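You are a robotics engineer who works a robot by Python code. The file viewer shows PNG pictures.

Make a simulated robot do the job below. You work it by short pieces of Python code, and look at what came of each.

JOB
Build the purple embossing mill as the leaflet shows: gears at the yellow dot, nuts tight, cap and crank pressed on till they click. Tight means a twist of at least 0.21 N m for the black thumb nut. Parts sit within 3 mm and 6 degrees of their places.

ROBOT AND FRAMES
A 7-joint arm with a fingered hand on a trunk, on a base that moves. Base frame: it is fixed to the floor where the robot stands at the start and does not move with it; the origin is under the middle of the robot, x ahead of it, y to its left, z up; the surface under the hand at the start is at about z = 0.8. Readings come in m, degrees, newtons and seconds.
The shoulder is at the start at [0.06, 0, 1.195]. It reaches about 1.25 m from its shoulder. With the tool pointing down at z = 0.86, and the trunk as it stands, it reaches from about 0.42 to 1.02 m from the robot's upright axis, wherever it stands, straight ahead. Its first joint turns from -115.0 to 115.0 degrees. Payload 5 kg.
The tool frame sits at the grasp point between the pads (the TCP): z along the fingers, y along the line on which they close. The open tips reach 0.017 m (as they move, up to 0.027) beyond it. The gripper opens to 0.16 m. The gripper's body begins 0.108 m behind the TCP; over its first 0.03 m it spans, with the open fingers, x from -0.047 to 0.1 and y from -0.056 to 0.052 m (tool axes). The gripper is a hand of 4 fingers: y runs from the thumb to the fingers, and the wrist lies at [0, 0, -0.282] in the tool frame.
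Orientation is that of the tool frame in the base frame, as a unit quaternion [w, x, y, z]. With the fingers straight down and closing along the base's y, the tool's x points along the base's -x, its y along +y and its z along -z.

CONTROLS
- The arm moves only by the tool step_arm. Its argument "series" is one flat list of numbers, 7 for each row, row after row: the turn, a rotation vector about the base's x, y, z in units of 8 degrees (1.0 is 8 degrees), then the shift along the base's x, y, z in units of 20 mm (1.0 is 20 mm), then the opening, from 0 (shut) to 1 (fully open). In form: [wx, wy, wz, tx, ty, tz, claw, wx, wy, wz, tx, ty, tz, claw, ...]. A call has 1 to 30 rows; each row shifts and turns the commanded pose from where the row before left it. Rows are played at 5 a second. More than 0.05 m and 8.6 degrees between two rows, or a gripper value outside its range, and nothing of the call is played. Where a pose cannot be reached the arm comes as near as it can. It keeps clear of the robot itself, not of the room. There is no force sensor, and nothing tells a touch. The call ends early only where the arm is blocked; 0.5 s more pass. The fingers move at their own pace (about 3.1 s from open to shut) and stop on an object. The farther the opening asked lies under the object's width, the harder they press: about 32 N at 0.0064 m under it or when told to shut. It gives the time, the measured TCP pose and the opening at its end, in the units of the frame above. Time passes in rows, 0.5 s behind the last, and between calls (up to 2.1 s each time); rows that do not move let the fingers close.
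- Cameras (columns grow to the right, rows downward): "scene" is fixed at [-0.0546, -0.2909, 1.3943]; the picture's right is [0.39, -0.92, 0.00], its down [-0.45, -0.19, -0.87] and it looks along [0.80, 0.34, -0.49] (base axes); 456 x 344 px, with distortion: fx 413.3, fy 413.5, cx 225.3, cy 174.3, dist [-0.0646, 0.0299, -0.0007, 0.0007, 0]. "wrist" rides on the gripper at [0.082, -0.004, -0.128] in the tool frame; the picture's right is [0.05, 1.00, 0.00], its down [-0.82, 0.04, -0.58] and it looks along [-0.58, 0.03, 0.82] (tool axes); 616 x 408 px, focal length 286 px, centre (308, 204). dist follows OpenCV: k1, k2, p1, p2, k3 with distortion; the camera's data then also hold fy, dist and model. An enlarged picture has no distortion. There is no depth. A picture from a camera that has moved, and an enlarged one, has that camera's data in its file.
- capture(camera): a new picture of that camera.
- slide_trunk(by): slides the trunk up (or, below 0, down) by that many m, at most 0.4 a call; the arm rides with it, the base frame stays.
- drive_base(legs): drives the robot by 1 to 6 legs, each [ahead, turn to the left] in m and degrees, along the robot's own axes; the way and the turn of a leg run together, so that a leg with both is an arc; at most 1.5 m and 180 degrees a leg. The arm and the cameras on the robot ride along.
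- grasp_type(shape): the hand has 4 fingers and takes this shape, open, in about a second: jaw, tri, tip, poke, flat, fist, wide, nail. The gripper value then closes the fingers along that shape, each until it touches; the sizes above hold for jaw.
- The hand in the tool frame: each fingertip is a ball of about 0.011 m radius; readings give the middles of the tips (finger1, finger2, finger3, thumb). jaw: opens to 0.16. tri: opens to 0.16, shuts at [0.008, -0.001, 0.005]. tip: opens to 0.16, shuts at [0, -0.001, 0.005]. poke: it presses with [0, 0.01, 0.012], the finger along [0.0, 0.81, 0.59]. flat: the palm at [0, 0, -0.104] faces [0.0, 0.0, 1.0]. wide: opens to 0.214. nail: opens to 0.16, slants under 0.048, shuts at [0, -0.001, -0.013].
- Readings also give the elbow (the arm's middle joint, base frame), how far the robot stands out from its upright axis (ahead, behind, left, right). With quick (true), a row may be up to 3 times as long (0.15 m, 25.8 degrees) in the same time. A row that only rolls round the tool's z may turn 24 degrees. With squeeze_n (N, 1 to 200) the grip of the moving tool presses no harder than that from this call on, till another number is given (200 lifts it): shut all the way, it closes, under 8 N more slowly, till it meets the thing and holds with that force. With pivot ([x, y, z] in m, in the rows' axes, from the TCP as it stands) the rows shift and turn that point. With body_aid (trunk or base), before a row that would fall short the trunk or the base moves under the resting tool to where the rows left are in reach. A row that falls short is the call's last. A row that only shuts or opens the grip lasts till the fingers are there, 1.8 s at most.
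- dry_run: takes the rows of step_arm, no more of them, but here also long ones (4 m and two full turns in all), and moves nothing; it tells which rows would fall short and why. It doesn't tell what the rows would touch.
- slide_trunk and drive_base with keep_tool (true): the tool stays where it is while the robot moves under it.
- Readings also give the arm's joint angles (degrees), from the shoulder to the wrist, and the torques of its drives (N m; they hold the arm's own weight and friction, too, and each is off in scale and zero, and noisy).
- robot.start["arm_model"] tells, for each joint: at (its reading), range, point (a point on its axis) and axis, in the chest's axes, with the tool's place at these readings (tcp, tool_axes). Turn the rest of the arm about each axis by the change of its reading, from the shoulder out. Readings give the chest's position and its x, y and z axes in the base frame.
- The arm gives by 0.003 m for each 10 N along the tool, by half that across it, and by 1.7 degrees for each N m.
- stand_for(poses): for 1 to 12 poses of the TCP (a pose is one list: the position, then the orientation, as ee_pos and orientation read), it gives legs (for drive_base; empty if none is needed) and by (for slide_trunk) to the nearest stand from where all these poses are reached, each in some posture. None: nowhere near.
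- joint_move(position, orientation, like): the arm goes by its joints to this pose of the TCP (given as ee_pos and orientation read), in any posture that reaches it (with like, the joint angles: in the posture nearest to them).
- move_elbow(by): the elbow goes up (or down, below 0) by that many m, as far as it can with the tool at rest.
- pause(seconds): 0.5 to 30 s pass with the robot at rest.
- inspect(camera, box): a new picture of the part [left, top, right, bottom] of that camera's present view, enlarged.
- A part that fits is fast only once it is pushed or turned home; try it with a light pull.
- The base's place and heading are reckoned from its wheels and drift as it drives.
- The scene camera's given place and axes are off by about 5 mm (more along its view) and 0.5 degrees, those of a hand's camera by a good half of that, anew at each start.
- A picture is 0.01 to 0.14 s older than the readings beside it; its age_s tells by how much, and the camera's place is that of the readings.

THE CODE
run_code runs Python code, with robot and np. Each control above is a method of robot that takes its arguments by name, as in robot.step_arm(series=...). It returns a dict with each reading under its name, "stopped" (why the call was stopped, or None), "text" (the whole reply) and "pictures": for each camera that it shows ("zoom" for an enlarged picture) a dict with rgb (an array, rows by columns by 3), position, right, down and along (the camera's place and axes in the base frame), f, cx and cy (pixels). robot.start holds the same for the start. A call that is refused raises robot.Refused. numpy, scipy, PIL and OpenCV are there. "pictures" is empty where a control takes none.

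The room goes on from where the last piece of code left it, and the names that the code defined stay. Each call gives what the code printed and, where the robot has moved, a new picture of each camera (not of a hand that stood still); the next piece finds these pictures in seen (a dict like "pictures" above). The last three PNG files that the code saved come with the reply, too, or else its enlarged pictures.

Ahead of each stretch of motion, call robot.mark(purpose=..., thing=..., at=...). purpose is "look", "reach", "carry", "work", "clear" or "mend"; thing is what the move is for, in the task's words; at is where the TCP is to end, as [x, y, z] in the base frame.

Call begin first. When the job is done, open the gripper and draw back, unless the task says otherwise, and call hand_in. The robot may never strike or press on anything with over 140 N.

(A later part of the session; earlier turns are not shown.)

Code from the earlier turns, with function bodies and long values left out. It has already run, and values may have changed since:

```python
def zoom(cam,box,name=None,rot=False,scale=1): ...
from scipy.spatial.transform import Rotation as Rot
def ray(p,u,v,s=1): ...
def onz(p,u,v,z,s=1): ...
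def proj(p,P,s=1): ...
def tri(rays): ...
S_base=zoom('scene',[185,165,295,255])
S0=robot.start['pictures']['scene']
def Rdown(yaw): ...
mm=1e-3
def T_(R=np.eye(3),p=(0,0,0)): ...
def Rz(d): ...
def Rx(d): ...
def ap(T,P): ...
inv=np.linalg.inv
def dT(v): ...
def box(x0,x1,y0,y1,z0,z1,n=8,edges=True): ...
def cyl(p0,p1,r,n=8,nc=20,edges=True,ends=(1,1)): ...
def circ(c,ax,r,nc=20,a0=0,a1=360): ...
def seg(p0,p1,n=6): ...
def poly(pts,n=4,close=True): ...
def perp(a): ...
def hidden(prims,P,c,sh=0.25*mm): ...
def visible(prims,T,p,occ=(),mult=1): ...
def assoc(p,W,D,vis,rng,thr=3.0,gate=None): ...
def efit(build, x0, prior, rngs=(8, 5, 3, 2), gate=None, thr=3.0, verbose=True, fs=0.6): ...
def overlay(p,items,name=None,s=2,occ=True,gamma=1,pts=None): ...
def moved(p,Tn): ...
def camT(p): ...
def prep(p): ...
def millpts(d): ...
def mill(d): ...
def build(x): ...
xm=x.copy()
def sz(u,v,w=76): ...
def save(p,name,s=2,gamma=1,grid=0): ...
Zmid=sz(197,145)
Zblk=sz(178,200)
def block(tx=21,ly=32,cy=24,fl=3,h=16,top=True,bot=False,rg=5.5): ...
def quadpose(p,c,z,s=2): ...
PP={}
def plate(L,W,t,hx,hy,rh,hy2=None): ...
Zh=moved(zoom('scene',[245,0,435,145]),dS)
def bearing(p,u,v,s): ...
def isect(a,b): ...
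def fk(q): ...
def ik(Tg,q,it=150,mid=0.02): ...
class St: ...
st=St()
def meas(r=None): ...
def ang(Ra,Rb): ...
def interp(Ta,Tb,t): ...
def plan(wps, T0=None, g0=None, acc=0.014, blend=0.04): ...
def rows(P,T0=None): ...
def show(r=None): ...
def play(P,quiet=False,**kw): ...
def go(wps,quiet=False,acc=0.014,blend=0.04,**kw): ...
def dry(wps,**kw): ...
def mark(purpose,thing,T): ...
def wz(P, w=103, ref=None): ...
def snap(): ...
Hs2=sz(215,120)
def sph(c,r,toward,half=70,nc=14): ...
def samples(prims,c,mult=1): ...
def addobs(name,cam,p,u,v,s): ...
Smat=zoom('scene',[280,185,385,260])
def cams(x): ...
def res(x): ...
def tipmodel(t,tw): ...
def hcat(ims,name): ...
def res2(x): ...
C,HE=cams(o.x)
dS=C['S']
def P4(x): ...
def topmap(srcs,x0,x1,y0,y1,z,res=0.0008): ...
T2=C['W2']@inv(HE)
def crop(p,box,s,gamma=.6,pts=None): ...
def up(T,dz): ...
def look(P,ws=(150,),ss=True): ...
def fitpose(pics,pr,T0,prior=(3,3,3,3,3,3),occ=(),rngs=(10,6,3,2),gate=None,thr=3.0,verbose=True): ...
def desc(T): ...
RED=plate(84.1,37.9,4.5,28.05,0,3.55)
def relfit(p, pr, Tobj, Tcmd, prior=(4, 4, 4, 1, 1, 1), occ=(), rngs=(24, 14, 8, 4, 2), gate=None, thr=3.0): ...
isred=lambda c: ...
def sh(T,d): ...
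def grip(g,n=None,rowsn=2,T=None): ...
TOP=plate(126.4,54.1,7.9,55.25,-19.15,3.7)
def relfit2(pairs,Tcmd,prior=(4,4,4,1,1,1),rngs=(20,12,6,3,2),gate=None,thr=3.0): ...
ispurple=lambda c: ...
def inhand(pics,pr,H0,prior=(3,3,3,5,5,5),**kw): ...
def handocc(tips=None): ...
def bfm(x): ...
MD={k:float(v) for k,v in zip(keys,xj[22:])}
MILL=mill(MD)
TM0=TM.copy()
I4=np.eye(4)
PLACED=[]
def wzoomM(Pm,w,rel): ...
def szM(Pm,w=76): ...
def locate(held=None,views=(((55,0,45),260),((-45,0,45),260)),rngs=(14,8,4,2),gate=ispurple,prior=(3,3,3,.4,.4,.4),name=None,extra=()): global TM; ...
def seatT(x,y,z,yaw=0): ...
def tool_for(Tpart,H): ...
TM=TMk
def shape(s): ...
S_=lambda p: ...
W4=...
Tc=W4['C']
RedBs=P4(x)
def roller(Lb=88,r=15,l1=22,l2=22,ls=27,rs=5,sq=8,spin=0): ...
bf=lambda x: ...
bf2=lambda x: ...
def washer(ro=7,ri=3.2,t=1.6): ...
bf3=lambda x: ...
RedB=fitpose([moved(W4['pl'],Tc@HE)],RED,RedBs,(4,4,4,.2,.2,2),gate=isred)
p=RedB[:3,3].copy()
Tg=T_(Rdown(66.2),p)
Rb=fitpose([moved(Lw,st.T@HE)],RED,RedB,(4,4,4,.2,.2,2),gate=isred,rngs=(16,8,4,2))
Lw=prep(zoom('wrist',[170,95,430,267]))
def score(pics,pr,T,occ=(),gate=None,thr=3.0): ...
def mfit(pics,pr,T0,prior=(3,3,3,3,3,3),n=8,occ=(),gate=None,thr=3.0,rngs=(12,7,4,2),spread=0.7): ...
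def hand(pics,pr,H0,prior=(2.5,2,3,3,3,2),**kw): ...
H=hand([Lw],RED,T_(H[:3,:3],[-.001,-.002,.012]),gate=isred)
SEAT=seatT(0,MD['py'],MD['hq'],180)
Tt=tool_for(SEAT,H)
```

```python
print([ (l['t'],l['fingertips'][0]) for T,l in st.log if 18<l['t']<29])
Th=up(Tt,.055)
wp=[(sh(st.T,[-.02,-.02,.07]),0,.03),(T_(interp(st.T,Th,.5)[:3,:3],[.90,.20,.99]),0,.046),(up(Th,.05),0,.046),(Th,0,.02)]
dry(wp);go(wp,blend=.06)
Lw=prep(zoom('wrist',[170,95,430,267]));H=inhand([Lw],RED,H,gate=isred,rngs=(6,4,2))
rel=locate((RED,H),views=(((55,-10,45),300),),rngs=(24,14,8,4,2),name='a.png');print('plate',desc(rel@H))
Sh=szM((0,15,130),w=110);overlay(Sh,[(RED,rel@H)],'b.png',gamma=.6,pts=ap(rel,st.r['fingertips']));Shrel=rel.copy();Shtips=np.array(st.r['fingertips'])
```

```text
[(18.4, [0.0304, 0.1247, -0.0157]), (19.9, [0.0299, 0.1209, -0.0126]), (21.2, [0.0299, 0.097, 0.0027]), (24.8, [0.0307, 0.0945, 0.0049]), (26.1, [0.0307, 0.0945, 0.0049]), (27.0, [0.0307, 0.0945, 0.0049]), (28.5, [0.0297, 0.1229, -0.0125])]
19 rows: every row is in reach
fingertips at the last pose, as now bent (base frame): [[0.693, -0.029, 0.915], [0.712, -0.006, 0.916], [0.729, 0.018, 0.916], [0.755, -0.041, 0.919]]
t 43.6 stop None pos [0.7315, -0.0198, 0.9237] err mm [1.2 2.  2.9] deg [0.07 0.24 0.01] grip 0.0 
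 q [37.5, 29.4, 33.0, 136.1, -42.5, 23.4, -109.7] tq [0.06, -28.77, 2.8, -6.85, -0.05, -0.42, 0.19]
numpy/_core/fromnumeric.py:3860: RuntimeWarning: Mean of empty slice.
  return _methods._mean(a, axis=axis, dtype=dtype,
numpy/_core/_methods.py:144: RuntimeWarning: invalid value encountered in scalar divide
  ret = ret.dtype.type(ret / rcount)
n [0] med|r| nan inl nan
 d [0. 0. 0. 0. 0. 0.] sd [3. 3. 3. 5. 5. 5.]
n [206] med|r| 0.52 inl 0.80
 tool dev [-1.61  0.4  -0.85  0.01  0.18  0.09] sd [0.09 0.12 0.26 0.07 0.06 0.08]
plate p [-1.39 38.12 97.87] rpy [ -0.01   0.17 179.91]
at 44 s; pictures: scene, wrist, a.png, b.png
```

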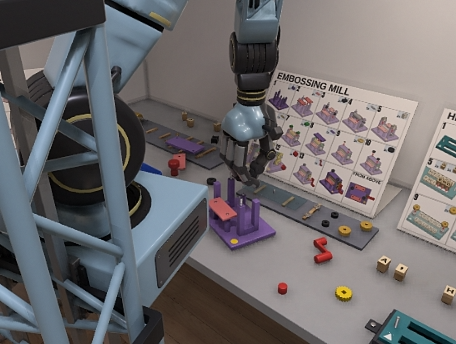

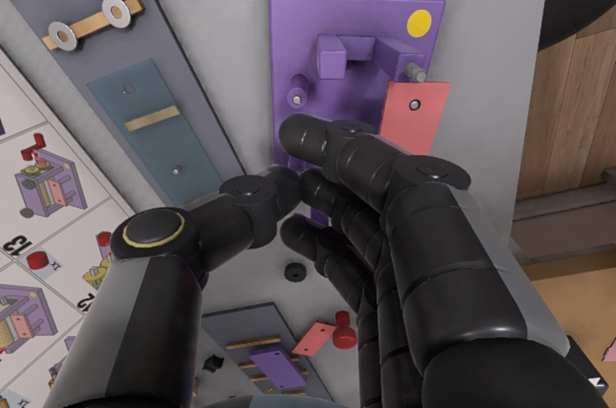

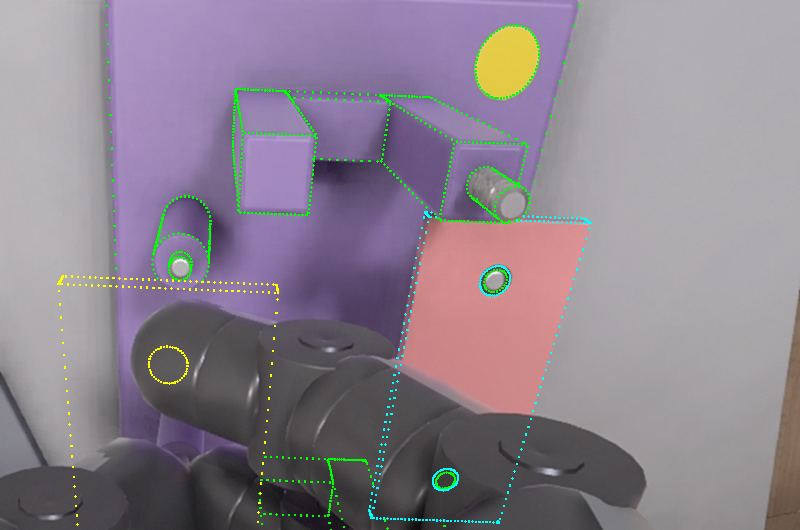

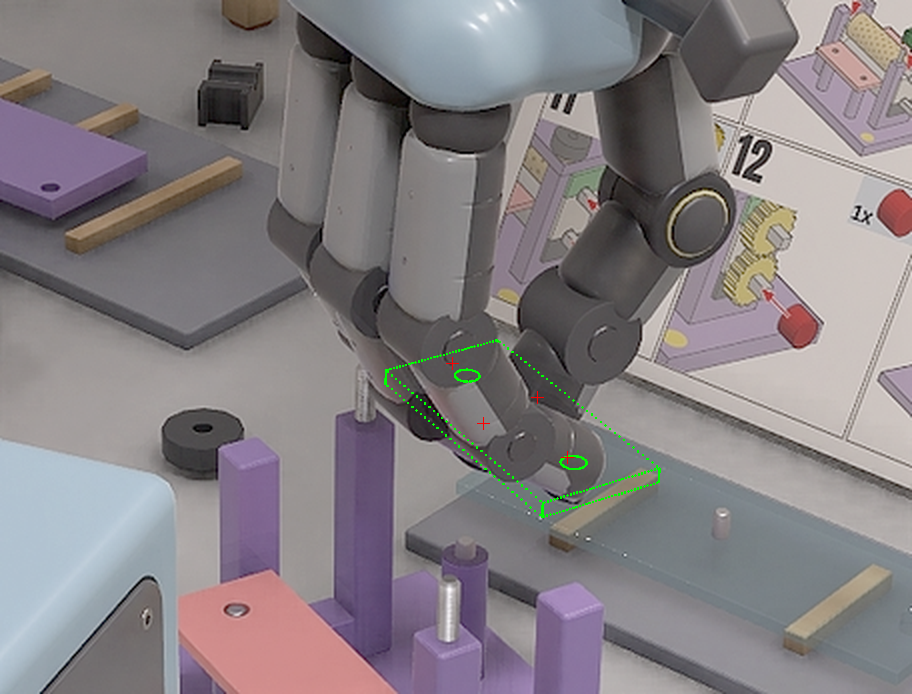

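```python
Za=sz(180,160);Zb=sz(175,160,w=130)
Wd=prep(zoom('wrist',[230,290,400,403]))
save(Za,'a.png',gamma=.7);save(Wd,'b.png',s=1.5,gamma=.7)
```

```text
at 44 s; pictures: a.png, b.png
```

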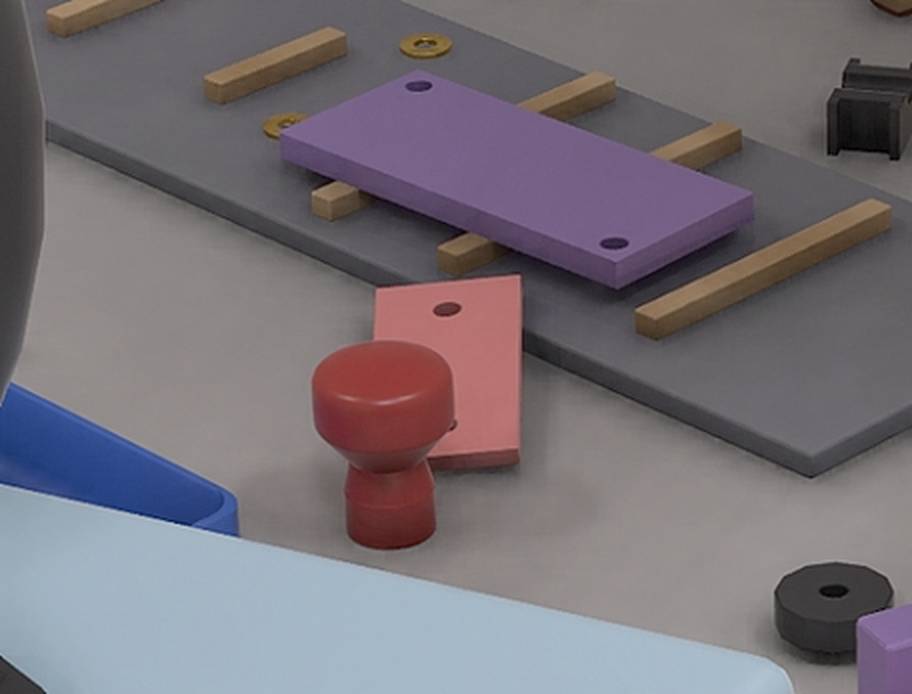

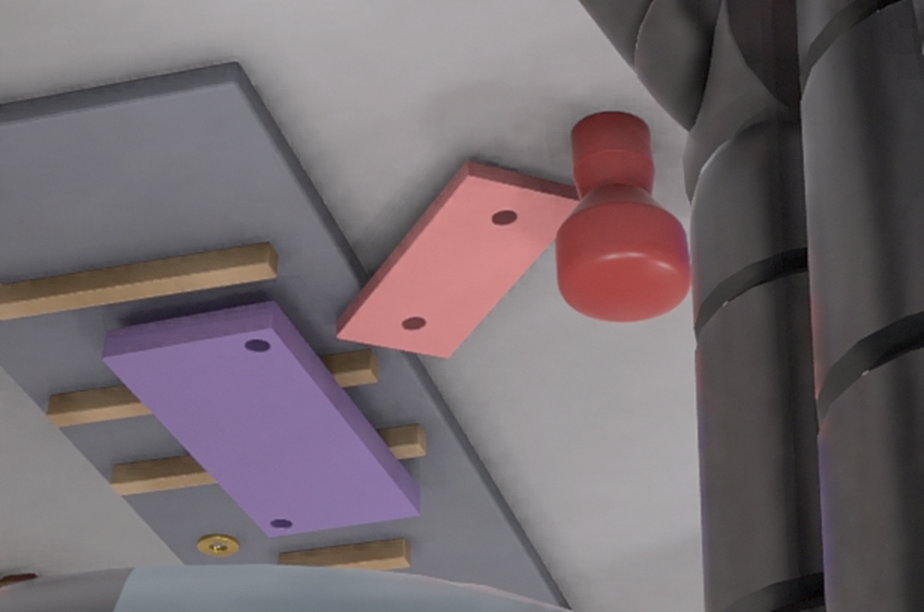

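```python
Tw=st.T@HE;Zs=moved(Za,dS);Wd_=moved(Wd,TM0@rel@HE)
cs=[(376,290),(521,275),(519,451)];cw=[(449,358),(337,334),(470,174)]
P3=[tri([ray(Zs,*a,2),ray(Wd_,*b,1.5)]) for a,b in zip(cs,cw)];print(P3)
a,b,c=[p[0] for p in P3];ex=(b-c)/np.linalg.norm(b-c);ey=(a-b);ey-=ex*(ey@ex);ey/=np.linalg.norm(ey)
T0=T_(np.stack([ex,ey,np.cross(ex,ey)],1),(a+c)/2-[0,0,.0045])
bf=lambda x:[(Zs,RED,T0@dT(x[:6]),()),(moved(Wd,camT(Wd_)@dT(np.r_[x[6:9],0,0,0])),RED,T0@dT(x[:6]),())]
x,sd=efit(bf,np.zeros(9),[4,4,4,3,3,3,2,2,2],rngs=(12,7,4,2),gate=isred);RB=T0@dT(x[:6]);print(x,desc(RB))
print('corners',ap(RB,[[sx*.042,sy*.019,0] for sx in(1,-1) for sy in (1,-1)]))
stamp,e=tri([ray(Zs,383,368,2),ray(Wd_,623,281,1.5)]);print('stamp top',stamp,e,'was',onz(moved(Zmid,dS),178,548,stamp[2],2))
PP['top']=fitpose([Zs],TOP,PP['top'],(4,4,.1,.1,.1,2),rngs=(14,8,4,2));print(desc(PP['top']))
def onplane(p,u,v,s,Tt,xp):
    o,d=ray(p,u,v,s);o=ap(inv(Tt),o);d=Tt[:3,:3].T@d;return ((o+d*(xp*mm-o[0])/d[0])*1000).round(1)
T0t=C['W0']@inv(HE)
print('jaw open finger',[onplane(moved(Zh,dS),*u,2.2,T0t,42) for u in ((232,461),(177,578))],'thumb',[onplane(moved(Zh,dS),*u,2.2,T0t,15) for u in ((727,501),(762,629))])
print('nail49 finger',[onplane(moved(Hs2,dS),*u,2,T2,12) for u in ((277,425),)],'side',[onplane(moved(Hs2,dS),*u,2,T2,42) for u in ((136,297),(60,385))],'thumb',[onplane(moved(Hs2,dS),*u,2,T2,15) for u in ((680,416),(637,552))])
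print('jaw shut finger1',[onplane(Sh,*u,2,Shrel,42) for u in ((468,347),(522,447))],'thumb',[onplane(Sh,*u,2,Shrel,15) for u in ((698,221),(604,344))],Shtips*1000)
```

```text
[(array([0.9502, 0.3072, 0.809 ]), [0.03, 0.03]), (array([0.9667, 0.2729, 0.8121]), [0.63, 0.63]), (array([0.8923, 0.2344, 0.8059]), [0.02, 0.02])]
n [117, 133] med|r| 0.25 inl 0.91
[ 3.1957  0.0689 -1.1785  0.4018 -0.1647  0.0056 -0.8349 -0.1129 -0.8756] p [924.16 272.26 801.99] rpy [-4.34 -4.38 27.39]
corners [[0.9527 0.3084 0.8038]
 [0.97   0.2747 0.8066]
 [0.8784 0.2699 0.7974]
 [0.8956 0.2361 0.8002]]
stamp top [0.8579 0.2508 0.8405] [1.42, 1.42] was [0.8599 0.2527 0.8405]
n [136] med|r| 0.16 inl 1.00
 d [-0.3  -0.68 -0.01  0.   -0.09  0.85] sd [0.2  0.19 0.1  0.09 0.06 0.13]
p [1014.69  300.51  811.47] rpy [   0.     -0.09 -106.19]
jaw open finger [array([ 42. ,  71. , -57.9]), array([ 42. ,  85.4, -18.6])] thumb [array([ 15. , -68.5, -56.4]), array([ 15. , -85.1, -19.7])]
nail49 finger [array([ 12. ,  56.8, -22.2])] side [array([ 42. ,  76.1, -61.4]), array([ 42. , 104. , -30.6])] thumb [array([ 15. , -74.2, -60.1]), array([ 15. , -61.9, -21.3])]
jaw shut finger1 [array([ 42. ,  40.5, -47.4]), array([ 42. ,  23.1, -12.2])] thumb [array([ 15. , -48.5, -49.9]), array([ 15. , -19.4, -18.9])] [[ 30.    0.7   4.1]
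 [ -0.1   9.5   6.3]
 [-29.9   2.3   4. ]
 [ -0.3  -8.2   3. ]]
at 44 s; pictures: none, as the robot has not moved
```

```python
Hn=T_(Rx(180),[0,0,.0023])      # plate in tool frame: tool y along plate -y
Tg=RB@inv(Hn);print(desc(Tg),np.degrees(np.arctan2(Tg[1,1],Tg[0,1])))
mark('mend','red plate',Tg)
shape('nail')
Tpre=up(Tg,.035)
wp=[(T_(Rdown(100),[.77,.04,.975]),0.13,.046),(T_(Rdown(20),[.85,.17,.975]),0.07,.046),(T_(Rdown(-55),[.92,.265,.94]),0.042,.046),(Tpre,0.040,.03)]
dry(wp);go(wp,blend=.05)
Lw=prep(zoom('wrist',[170,60,430,232]));RB2=mfit([moved(Lw,st.T@HE)],RED,RB,(3,3,3,.7,.7,1),gate=isred)
overlay(moved(Lw,st.T@HE),[(RED,RB2)],'a.png',s=1.2,gamma=.7)
```

```text
p [923.93 272.34 804.28] rpy [175.66  -4.38  27.39] -62.94526889228635
31 rows: every row is in reach
fingertips at the last pose, as now bent (base frame): [[1.002, 0.185, 0.857], [0.964, 0.197, 0.838], [0.949, 0.157, 0.854], [0.888, 0.346, 0.826]]
t 51.8 stop None pos [0.9241, 0.2727, 0.8407] err mm [0.2 0.4 1.4] deg [-0.03 -0.   -0.12] grip 0.0402 
 q [-31.1, 47.3, -12.4, 105.4, 12.7, 23.7, 74.1] tq [1.12, -46.38, -3.98, -10.88, 0.05, -0.55, 0.1]
 score 0.85 p [924.08 271.73 802.84] rpy [-4.25 -4.43 27.2 ]
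at 52 s; pictures: scene, wrist, a.png
```

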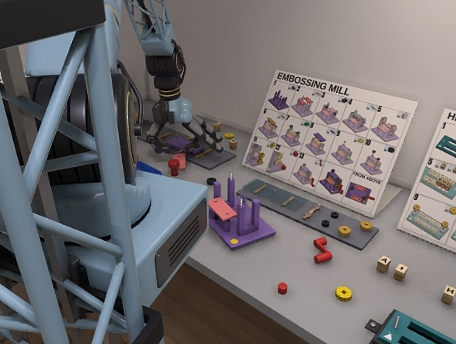

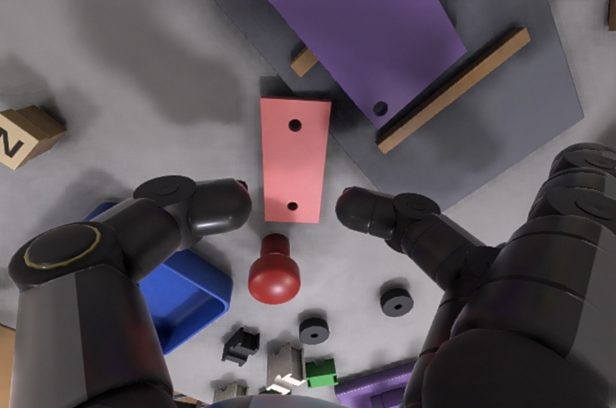

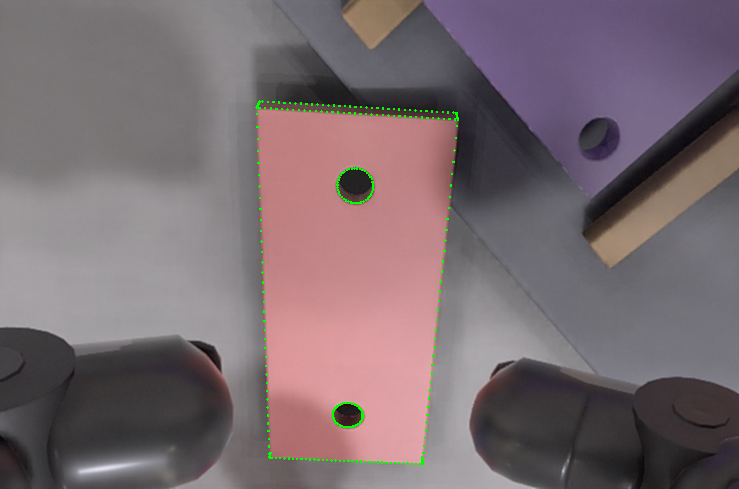

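```python
Tg=RB2@inv(T_(Rx(180),[0,-.0008,.0018]))
go([(Tg,0.040,.008)])
Lw=prep(zoom('wrist',[170,95,430,267]));Hh=hand([Lw],RED,inv(Tg)@RB2,(2,2,2,.5,.5,1),gate=isred);print(st.r['fingertips'])
Ls=sz(*proj(moved(S0,dS),Tg[:3,3])[0]);crop(Ls,(110,90,350,250),3.5).save('a.png')
```

```text
t 53.2 stop None pos [0.9233, 0.2717, 0.8083] err mm [-1.   0.6  3.6] deg [-0.   -0.08  0.32] grip 0.0402 
 q [-30.2, 50.5, -11.4, 104.7, 13.4, 21.1, 73.5] tq [1.09, -45.27, -4.23, -9.7, 0.1, -0.64, 0.08]
 score 0.78 p [-0.05 -1.72  2.81] rpy [179.95  -0.05   0.18]
[[0.0303, 0.1256, -0.0149], [-0.0005, 0.0316, -0.0117], [-0.0304, 0.123, -0.0128], [-0.0001, -0.0329, -0.0146]]
at 53 s; pictures: scene, wrist, a.png
```

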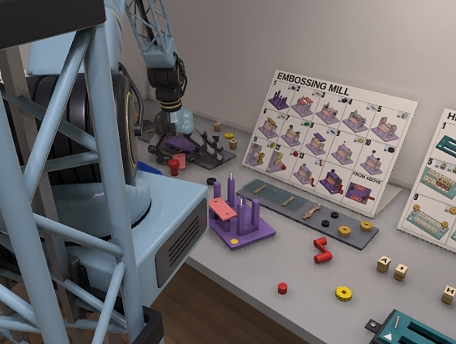

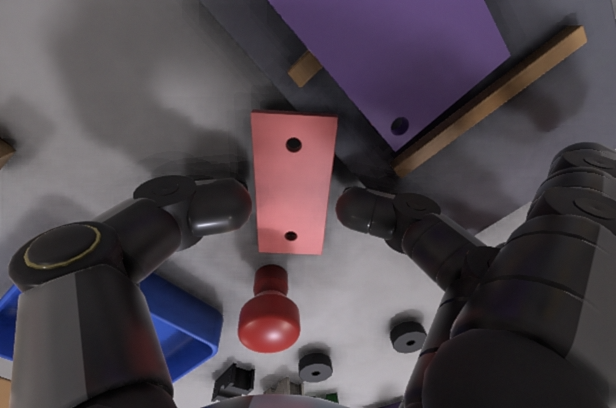

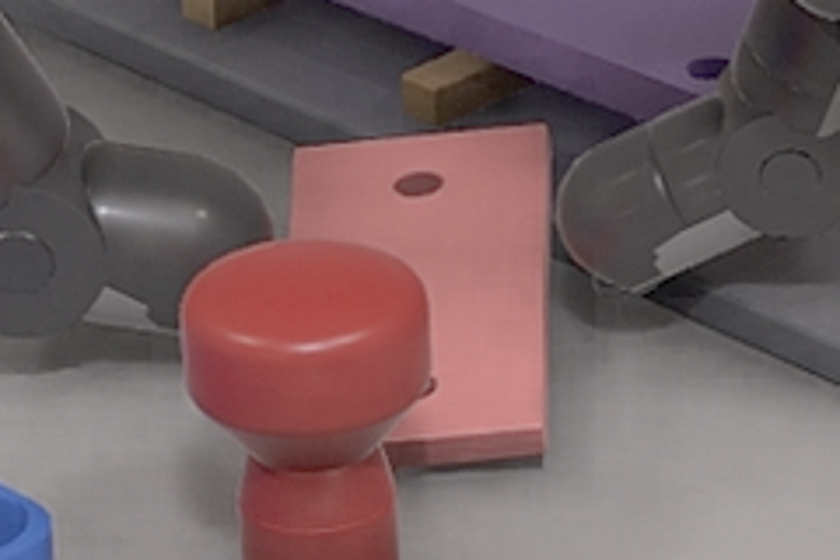

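```python
RBs=fitpose([Ls],RED,RB,(1,1,1,.3,.3,.5),gate=isred,rngs=(5,3,2))
pts=ap(RBs,np.array([(x,-25.5,z) for x in (-6,0,6) for z in (0,4.5)])*mm)
print((proj(Ls,pts)-(250,130))*9)
crop(Ls,(250,130,330,200),9,pts=pts,gamma=.5).save('a.png')
```

```text
n [114] med|r| 0.26 inl 0.92
 d [ 0.06  0.    0.04  0.02  0.06 -0.09] sd [0.84 0.11 0.52 0.28 0.14 0.12]
[[263.0092 451.8184]
 [253.8164 384.63  ]
 [263.4419 395.7621]
 [254.2863 328.7272]
 [263.8712 340.1458]
 [254.7524 273.2641]]
at 53 s; pictures: a.png
```

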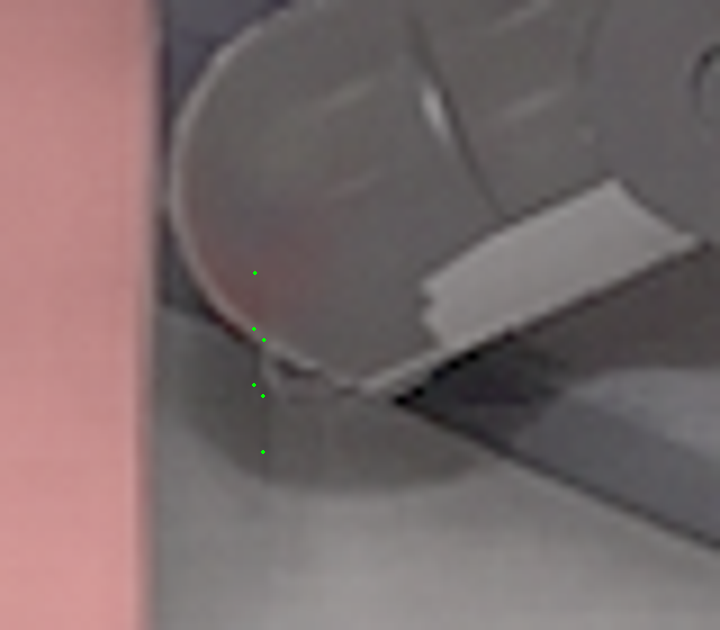

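```python
Tq=st.T@T_(np.eye(3),[0,-.025,.002])@T_(Rx(1.6))@T_(np.eye(3),[0,.025,-.002])
go([(Tq,0.040,.003)],quiet=True)
grip(0,10,rowsn=1)
if st.r['grip_width']>0.024:
    mark('carry','red plate',ap(TM0,[0,.0383,.05]))
    go([(up(st.T,.03),0,.010)])
Lw=prep(zoom('wrist',[170,95,430,267]));H=hand([Lw],RED,Hh,(2,2,2,3,3,1),gate=isred);print(st.r['fingertips'])
overlay(moved(Lw,HE),[(RED,H)],'a.png',s=1.2,gamma=.7)
```

```text
t 55.9 stop None pos [0.927, 0.2706, 0.8069] err mm [ 2.7 -0.4  2.9] deg [-0.4  -0.1  -0.12] grip 0.0286 
 q [-28.3, 50.4, -9.9, 104.4, 13.8, 21.5, 72.3] tq [-0.38, -45.69, -2.12, -8.79, 0.52, -0.39, 0.19]
 tips [-0.0003, 0.0235, -0.0117] [0.0002, -0.0293, -0.0139]
t 57.2 stop None pos [0.9273, 0.2709, 0.8356] err mm [ 3.  -0.1  1.6] deg [0.04 0.01 0.12] grip 0.0281 
 q [-27.8, 47.4, -9.4, 105.1, 12.0, 23.6, 73.6] tq [0.49, -44.95, -4.48, -10.75, 0.11, -0.5, 0.16]
 score 0.41 p [-0.28 -1.25  2.41] rpy [179.98  -0.91  -0.13]
[[0.0302, 0.0988, 0.0025], [-0.0003, 0.0235, -0.0117], [-0.0295, 0.1022, 0.0026], [0.0003, -0.0287, -0.0129]]
at 57 s; pictures: scene, wrist, a.png
```

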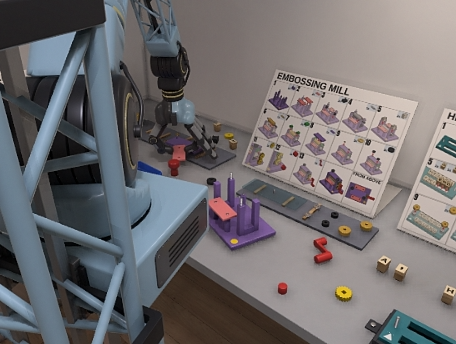

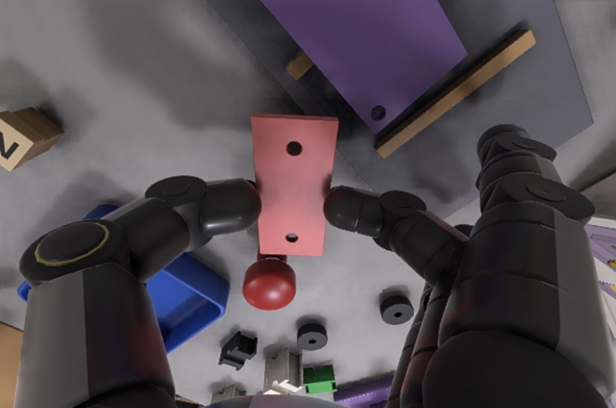

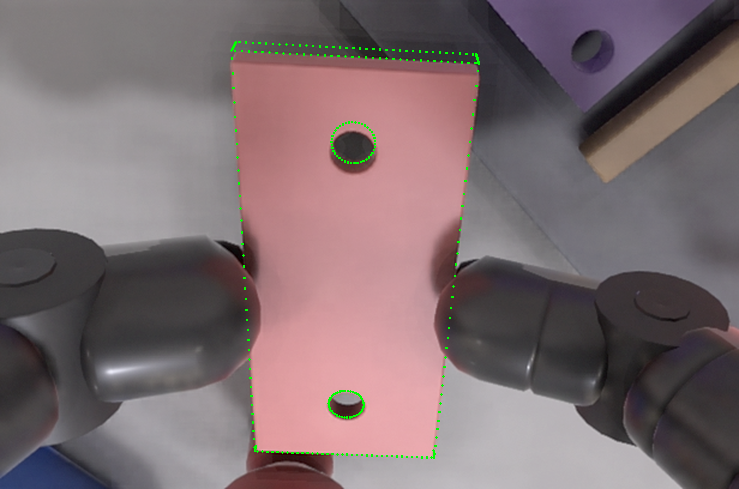

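```python
H=hand([Lw],RED,Hh,(2,1,2,3,8,1),gate=isred,n=16,rngs=(20,10,5,2));overlay(moved(Lw,HE),[(RED,H)],'a.png',s=1.2,gamma=.7)
```

```text
score 0.74 p [-1.28 -1.29  2.11] rpy [-179.9     1.15   -0.06]
at 57 s; pictures: a.png
```

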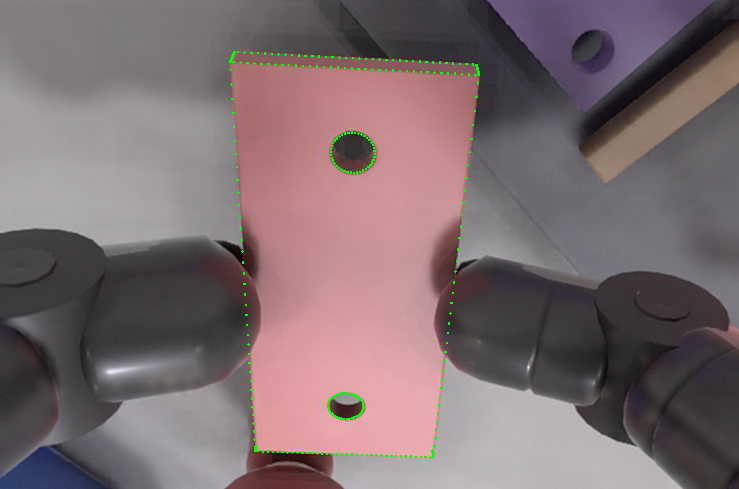

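```python
TM=TM0.copy()
def seat_for(x,y,z,H,yaws=(0,180),heading=None):
    c=[seatT(x,y,z,a) for a in yaws]
    hd=lambda S:np.degrees(np.arctan2(*tool_for(S,H)[[1,0],1]))
    return min(c,key=lambda S:abs((hd(S)-heading+180)%360-180))
SEAT=seat_for(0,MD['py'],MD['hq'],H,heading=-38);Tt=tool_for(SEAT,H);Ym=TM[:3,1];Xm=TM[:3,0]
Th=sh(Tt,Ym*0.010+[0,0,0.018])
wp=[(sh(st.T,[0,-.01,.07]),0,.03),(T_(interp(st.T,Th,.6)[:3,:3],[.83,.10,.965]),0,.04),(up(Th,.09),0,.04),(Th,0,.02)]
dry(wp);go(wp,blend=.06)
Lw=prep(zoom('wrist',[170,95,430,267]));H=hand([Lw],RED,H,(1,1,1,2,2,1),gate=isred,n=3)
def locate(held=None,views=None,rngs=(14,8,4,2),gate=ispurple,prior=(3,3,3,.4,.4,.4),name=None,n=5,boxes=([90,0,400,205],[100,150,410,355]),base=None,quiet=False):
    global TM
    snap();rel=inv(TM if base is None else base)@st.T
    pics=[wzoomM(P,w,rel) for P,w in views] if views else [prep(zoom('wrist',b)) for b in boxes]
    oc=[(pr,T) for n_,pr,T in PLACED];ho=handocc()
    def bf_(r0):
        def bf(x):
            Tt=r0@dT(x);o=oc+[(ho,Tt)]+([(held[0],Tt@held[1])] if held else [])
            return [(moved(p,Tt@HE),MILL,I4,o) for p in pics]
        return bf
    rs=np.random.RandomState(1);best=None
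    for i in range(n):
        r0=rel@dT(np.r_[rs.randn(3)*2*(i>0),0,0,0]);x,sd=efit(bf_(r0),np.zeros(6),prior,rngs=rngs,gate=gate,verbose=False)
        B=bf_(r0)(x);s=score([b[0] for b in B],MILL,I4,B[0][3],gate)
        if best is None or s>best[0]: best=(s,r0@dT(x),sd)
    s,r1,sd=best;d=inv(rel)@r1
    if not quiet: print(' locate score %.2f'%s,'dev',(d[:3,3]*1000).round(2),np.degrees(Rot.from_matrix(d[:3,:3]).as_rotvec()).round(2),'sd',sd[:3].round(2))
    rel=r1;TM=st.T@inv(rel);st.rel=rel;st.pics=[moved(p,rel@HE) for p in pics];TMS.append((st.T.copy(),rel.copy()))
    if name: overlay(st.pics[0],[(MILL,I4)]+([(held[0],rel@held[1])] if held else [])+[(pr,T) for n_,pr,T in PLACED],name,s=1.3,gamma=.7)
    return rel
TMS=[]
rel=locate((RED,H),rngs=(24,14,8,4,2),name='a.png');print('plate',desc(rel@H),'TM',desc(TM))
```

```text
17 rows: every row is in reach
fingertips at the last pose, as now bent (base frame): [[0.84, -0.066, 0.87], [0.762, -0.044, 0.886], [0.806, -0.116, 0.873], [0.72, -0.012, 0.887]]
t 61.0 stop None pos [0.7428, -0.0287, 0.8735] err mm [0.4 1.  1.2] deg [-0.04  0.15 -0.02] grip 0.0281 
 q [4.7, 32.7, -4.3, 133.4, 4.4, 14.6, 24.8] tq [1.3, -34.35, -2.51, -6.66, 0.06, -0.65, 0.26]
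 score 0.63 p [-1.34 -1.1   2.22] rpy [179.8    1.2   -0.08]
 locate score 0.50 dev [1.46 0.24 0.88] [-0.15  0.02 -0.04] sd [0.05 0.05 0.11]
plate p [-1.37 48.74 58.99] rpy [  -0.45   -0.06 -179.94] TM p [701.13  -1.44 811.21] rpy [  -0.15   -0.02 -127.6 ]
at 61 s; pictures: scene, wrist, a.png
```

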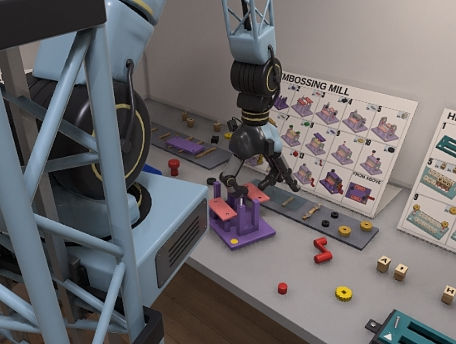

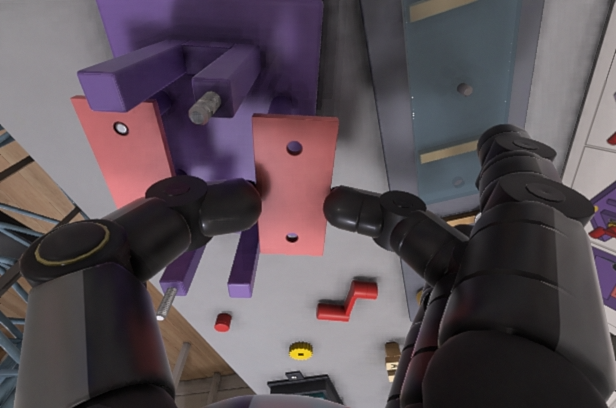

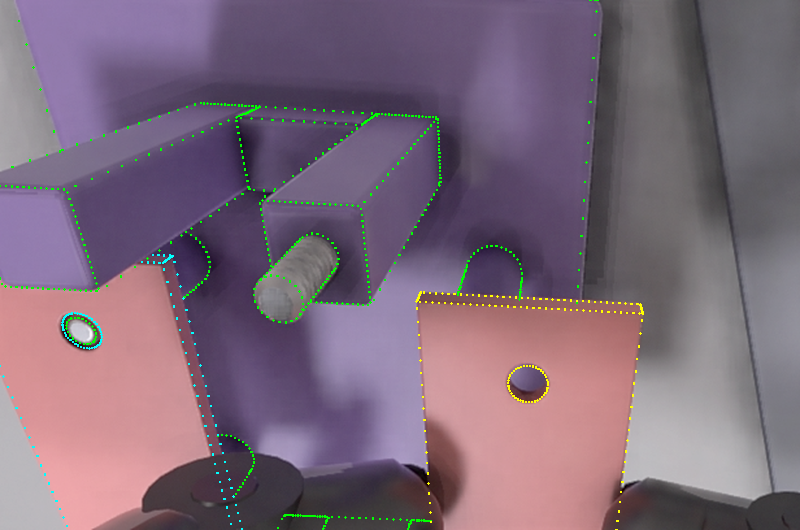

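```python
go([(tool_for(up(SEAT,.012),H),0,.008),(tool_for(up(SEAT,.007),H),0,.004)],blend=.004)
Lw=prep(zoom('wrist',[170,95,430,267]));H=hand([Lw],RED,H,(1,1,1,2,2,1),gate=isred,n=2)
rel=locate((RED,H),n=2);print('plate',desc(rel@H),'seat',desc(SEAT))
overlay(moved(Lw,rel@HE),[(MILL,I4),(RED,rel@H)],'a.png',s=1.2,gamma=.7,occ=False)
Ls=szM((0,30,50));Ps=fitpose([Ls],RED,rel@H,(1,1,1,.5,.5,.5),occ=[(MILL,I4),(handocc(),rel)],gate=isred,rngs=(5,3,2));print(desc(Ps))
```

```text
t 62.0 stop None pos [0.7338, -0.024, 0.8644] err mm [0.5 0.5 2.1] deg [ 0.14 -0.04  0.15] grip 0.0281 
 q [5.3, 33.6, -3.4, 134.4, 4.8, 12.9, 24.5] tq [0.61, -34.39, -2.16, -6.08, 0.06, -0.39, 0.12]
 score 0.62 p [-1.2  -1.11  2.02] rpy [179.77   1.33  -0.13]
 locate score 0.49 dev [-0.51  0.54 -0.42] [-0.01  0.28 -0.07] sd [0.05 0.05 0.09]
plate p [ 0.35 38.84 49.64] rpy [  -0.04   -0.42 -179.88] seat p [ 0.   38.3  42.01] rpy [  0.   0. 180.]
n [50] med|r| 0.16 inl 0.96
 d [-0.59 -0.19 -0.5  -0.14  0.21  0.11] sd [0.68 0.49 0.54 0.35 0.18 0.28]
p [ 0.94 39.03 49.13] rpy [  -0.18   -0.21 -179.77]
at 62 s; pictures: scene, wrist, a.png
```

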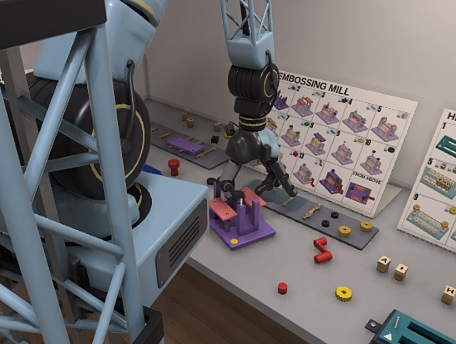

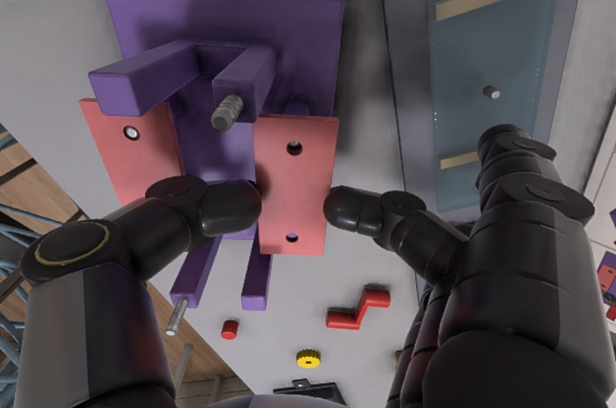

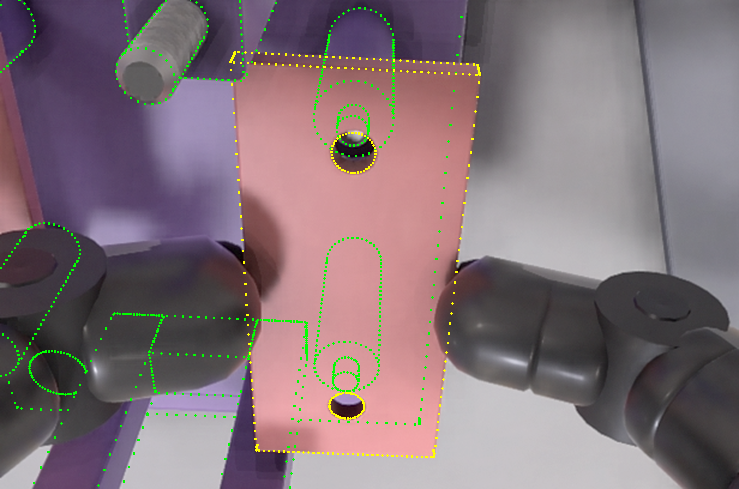

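```python
go([(tool_for(up(SEAT,.0062),H),0,.002),(tool_for(up(SEAT,-.0003),H),0,.003)],blend=.0005)
Lw=prep(zoom('wrist',[170,95,430,267]));H=hand([Lw],RED,H,(1,1,1,2,2,1),gate=isred,n=2)
TMk=TM.copy();rel=locate((RED,H),n=2);print('plate',desc(rel@H),'seat',desc(SEAT));TM=TMk
overlay(moved(Lw,rel@HE),[(MILL,I4),(RED,rel@H)],'a.png',s=1.2,gamma=.7)
# black blocks
BLK=dict(black=block(20.8,32.1,24.1,2.9,16.1,True,False,5.3),white=block(20.8,32.1,24.1,2.9,31.1,True,True,5.3),green=block(20.8,32.1,24.1,2.9,16.0,False,True,5.3))
ZT=0.7995
for k in ('green1','green2','white1','white2','black1'):
    T=PP[k].copy();T[2,3]=ZT;c=onz(moved(Zblk,dS),*proj(moved(Zblk,camT(S0)@dT(xm[3:9])),PP[k][:3,3])[0],ZT);T[:3,3]=c
    PP[k]=mfit([moved(Zblk,dS)],BLK[k[:-1]],T,(2,2,.1,.1,.1,2),n=2)
ce,yaw,a,b=quadpose(moved(Zmid,dS),[(623,278),(697,285),(718,243),(647,238)],ZT+.016);print(ce,yaw,a,b)
PP['black2']=mfit([moved(Zmid,dS)],BLK['black'],T_(Rz(yaw),[ce[0],ce[1],ZT]),(3,3,.1,.1,.1,5),n=6)
overlay(moved(Zmid,dS),[(BLK['black'],PP['black2'])],'b.png',gamma=.6)
```

```text
t 63.0 stop None pos [0.7332, -0.0234, 0.8569] err mm [0.1 0.5 2.5] deg [ 0.2  -0.07  0.26] grip 0.0283 
 q [4.8, 34.5, -3.7, 134.0, 4.8, 12.7, 24.8] tq [0.64, -31.2, -1.69, -4.16, 0.14, -0.31, 0.0]
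 score 0.61 p [-1.15 -1.16  1.81] rpy [179.87   1.88  -0.1 ]
 locate score 0.44 dev [ 0.25  0.28 -1.6 ] [ 0.14  0.07 -0.13] sd [0.05 0.05 0.09]
plate p [-0.33 38.54 43.51] rpy [   0.24   -0.63 -179.9 ] seat p [ 0.   38.3  42.01] rpy [  0.   0. 180.]
 score 0.79 p [728.6  132.32 799.48] rpy [   0.05   -0.01 -142.07]
 score 0.85 p [664.42 153.87 799.48] rpy [  -0.01   -0.01 -113.41]
 score 0.83 p [734.77 177.69 799.49] rpy [   0.01    0.01 -104.1 ]
 score 0.78 p [650.81 200.49 799.49] rpy [   0.04    0.   -113.2 ]
 score 0.75 p [738.84 226.56 799.49] rpy [ -0.04  -0.03 -96.39]
[1.1098 0.2365 0.8155] -77.47719474204207 20.84578521285196 28.600968806910757
 score 0.73 p [1108.86  236.34  799.43] rpy [ -0.16  -0.01 -77.36]
at 63 s; pictures: scene, wrist, a.png, b.png
```

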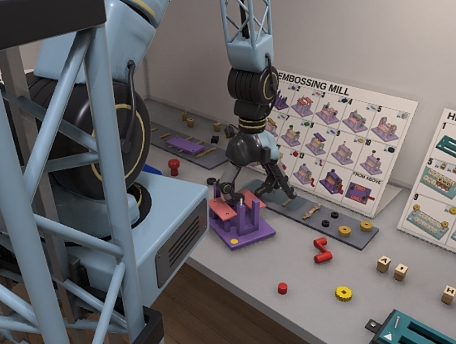

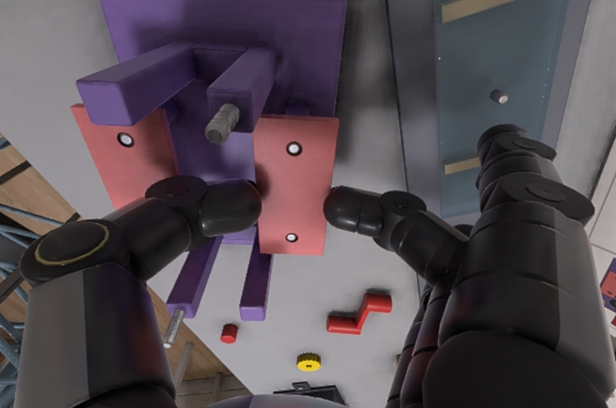

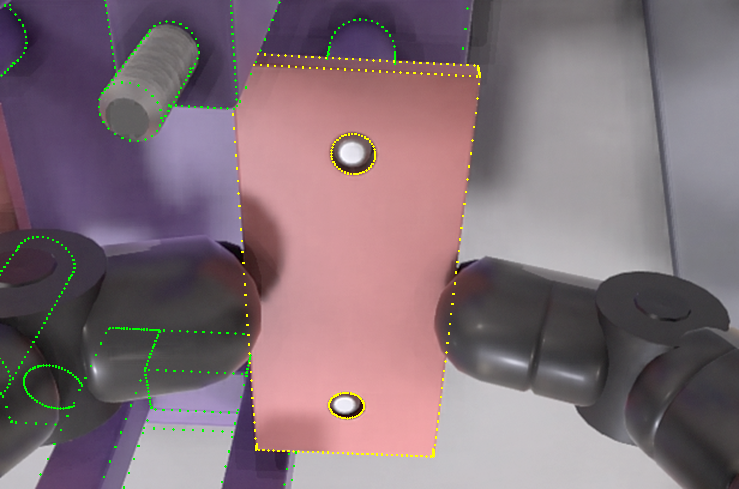

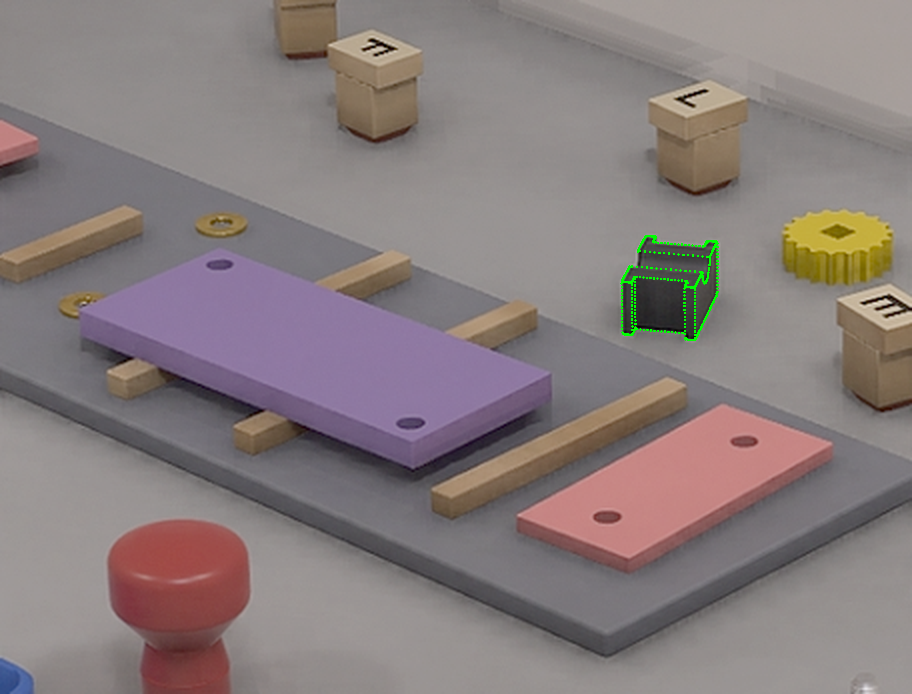

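```python
Zt=moved(zoom('scene',[105,100,245,175]),dS)
b=onz(Zt,375,622,ZT,2);o_,d_=ray(Zt,375,572,2);t=np.linalg.norm((b-o_)[:2])/np.linalg.norm(d_[:2]);ht=(o_+t*d_)[2];print('tray top',ht)
tr=np.array([onz(Zt,*u,ht,2) for u in ((66,568),(228,498),(378,572),(222,653))]);print(tr)
STAMPS={n:onz(Zt,*u,ZT+.028,2) for n,u in dict(E1=(518,188),F=(557,233),L=(731,261),E2=(835,372),N=(187,455)).items()};print(STAMPS)
b=onz(Zt,840,420,ZT,2);o_,d_=ray(Zt,838,385,2);print('stamp h',(o_+np.linalg.norm((b-o_)[:2])/np.linalg.norm(d_[:2])*d_)[2]-ZT)
mat=np.array([onz(Zt,*u,.8045,2) for u in ((683,549),(857,461),(110,190),(60,278))]);print('mat',mat)
for n,u in dict(s_top1=((420,407),(568,346)),s_top2=((490,435),(637,373)),s_wash=((362,346),(425,322))).items(): print(n,[onz(Zt,*a,.8105,2) for a in u])
print('riserB',[onz(moved(Za,dS),*a,.8105,2) for a in ((55,13),)],[onz(moved(Za,dS),*a,.8105,2) for a in ((212,78),(340,31))])
print('mat2',[onz(moved(S_base,dS),*u,.8045,2) for u in ((425,212),)],[onz(moved(Smat,dS),*u,.8045,2) for u in ((707,573),(858,402))],'glass',[onz(moved(S_base,dS),*u,.815,2) for u in ((472,162),(575,103))],[onz(moved(Smat,dS),*u,.815,2) for u in ((130,228),(235,147))])
for n,(p,u,z) in dict(nut1=(Zblk,(857,110),.8095),nut2=(Zblk,(551,198),.8095),gear2=(Zmid,(838,231),.808)).items(): PP[n]=T_(np.eye(3),np.r_[onz(moved(p,dS),*u,z,2)[:2],ZT]);print(n,PP[n][:3,3])
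```

```text
tray top 0.8244677710467284
[[0.7651 0.3909 0.8245]
 [0.8492 0.3633 0.8245]
 [0.8164 0.2649 0.8245]
 [0.7311 0.2884 0.8245]]
{'E1': array([1.2429, 0.4238, 0.8275]), 'F': array([1.1901, 0.3709, 0.8275]), 'L': array([1.1923, 0.2652, 0.8275]), 'E2': array([1.0817, 0.1587, 0.8275]), 'N': array([0.8736, 0.4017, 0.8275])}
stamp h 0.019485993722698658
mat [[0.9217 0.1682 0.8045]
 [1.0369 0.1285 0.8045]
 [1.193  0.6763 0.8045]
 [1.0687 0.6211 0.8045]]
s_top1 [array([0.9935, 0.3468, 0.8105]), array([1.0893, 0.313 , 0.8105])]
s_top2 [array([0.9796, 0.2995, 0.8105]), array([1.0736, 0.2651, 0.8105])]
s_wash [array([1.0457, 0.4117, 0.8105]), array([1.0862, 0.3971, 0.8105])]
riserB [array([1.0675, 0.4802, 0.8105])] [array([1.0462, 0.4144, 0.8105]), array([1.0898, 0.3977, 0.8105])]
mat2 [array([0.8278, 0.0466, 0.8045])] [array([ 0.7208, -0.2952,  0.8045]), array([ 0.8121, -0.3242,  0.8045])] glass [array([0.8495, 0.0377, 0.815 ]), array([0.9033, 0.0184, 0.815 ])] [array([ 0.7994, -0.1223,  0.815 ]), array([ 0.8542, -0.1401,  0.815 ])]
nut1 [0.8558 0.132  0.7995]
nut2 [0.7918 0.1789 0.7995]
gear2 [1.1634 0.208  0.7995]
at 63 s; pictures: 221_zoom.png
```

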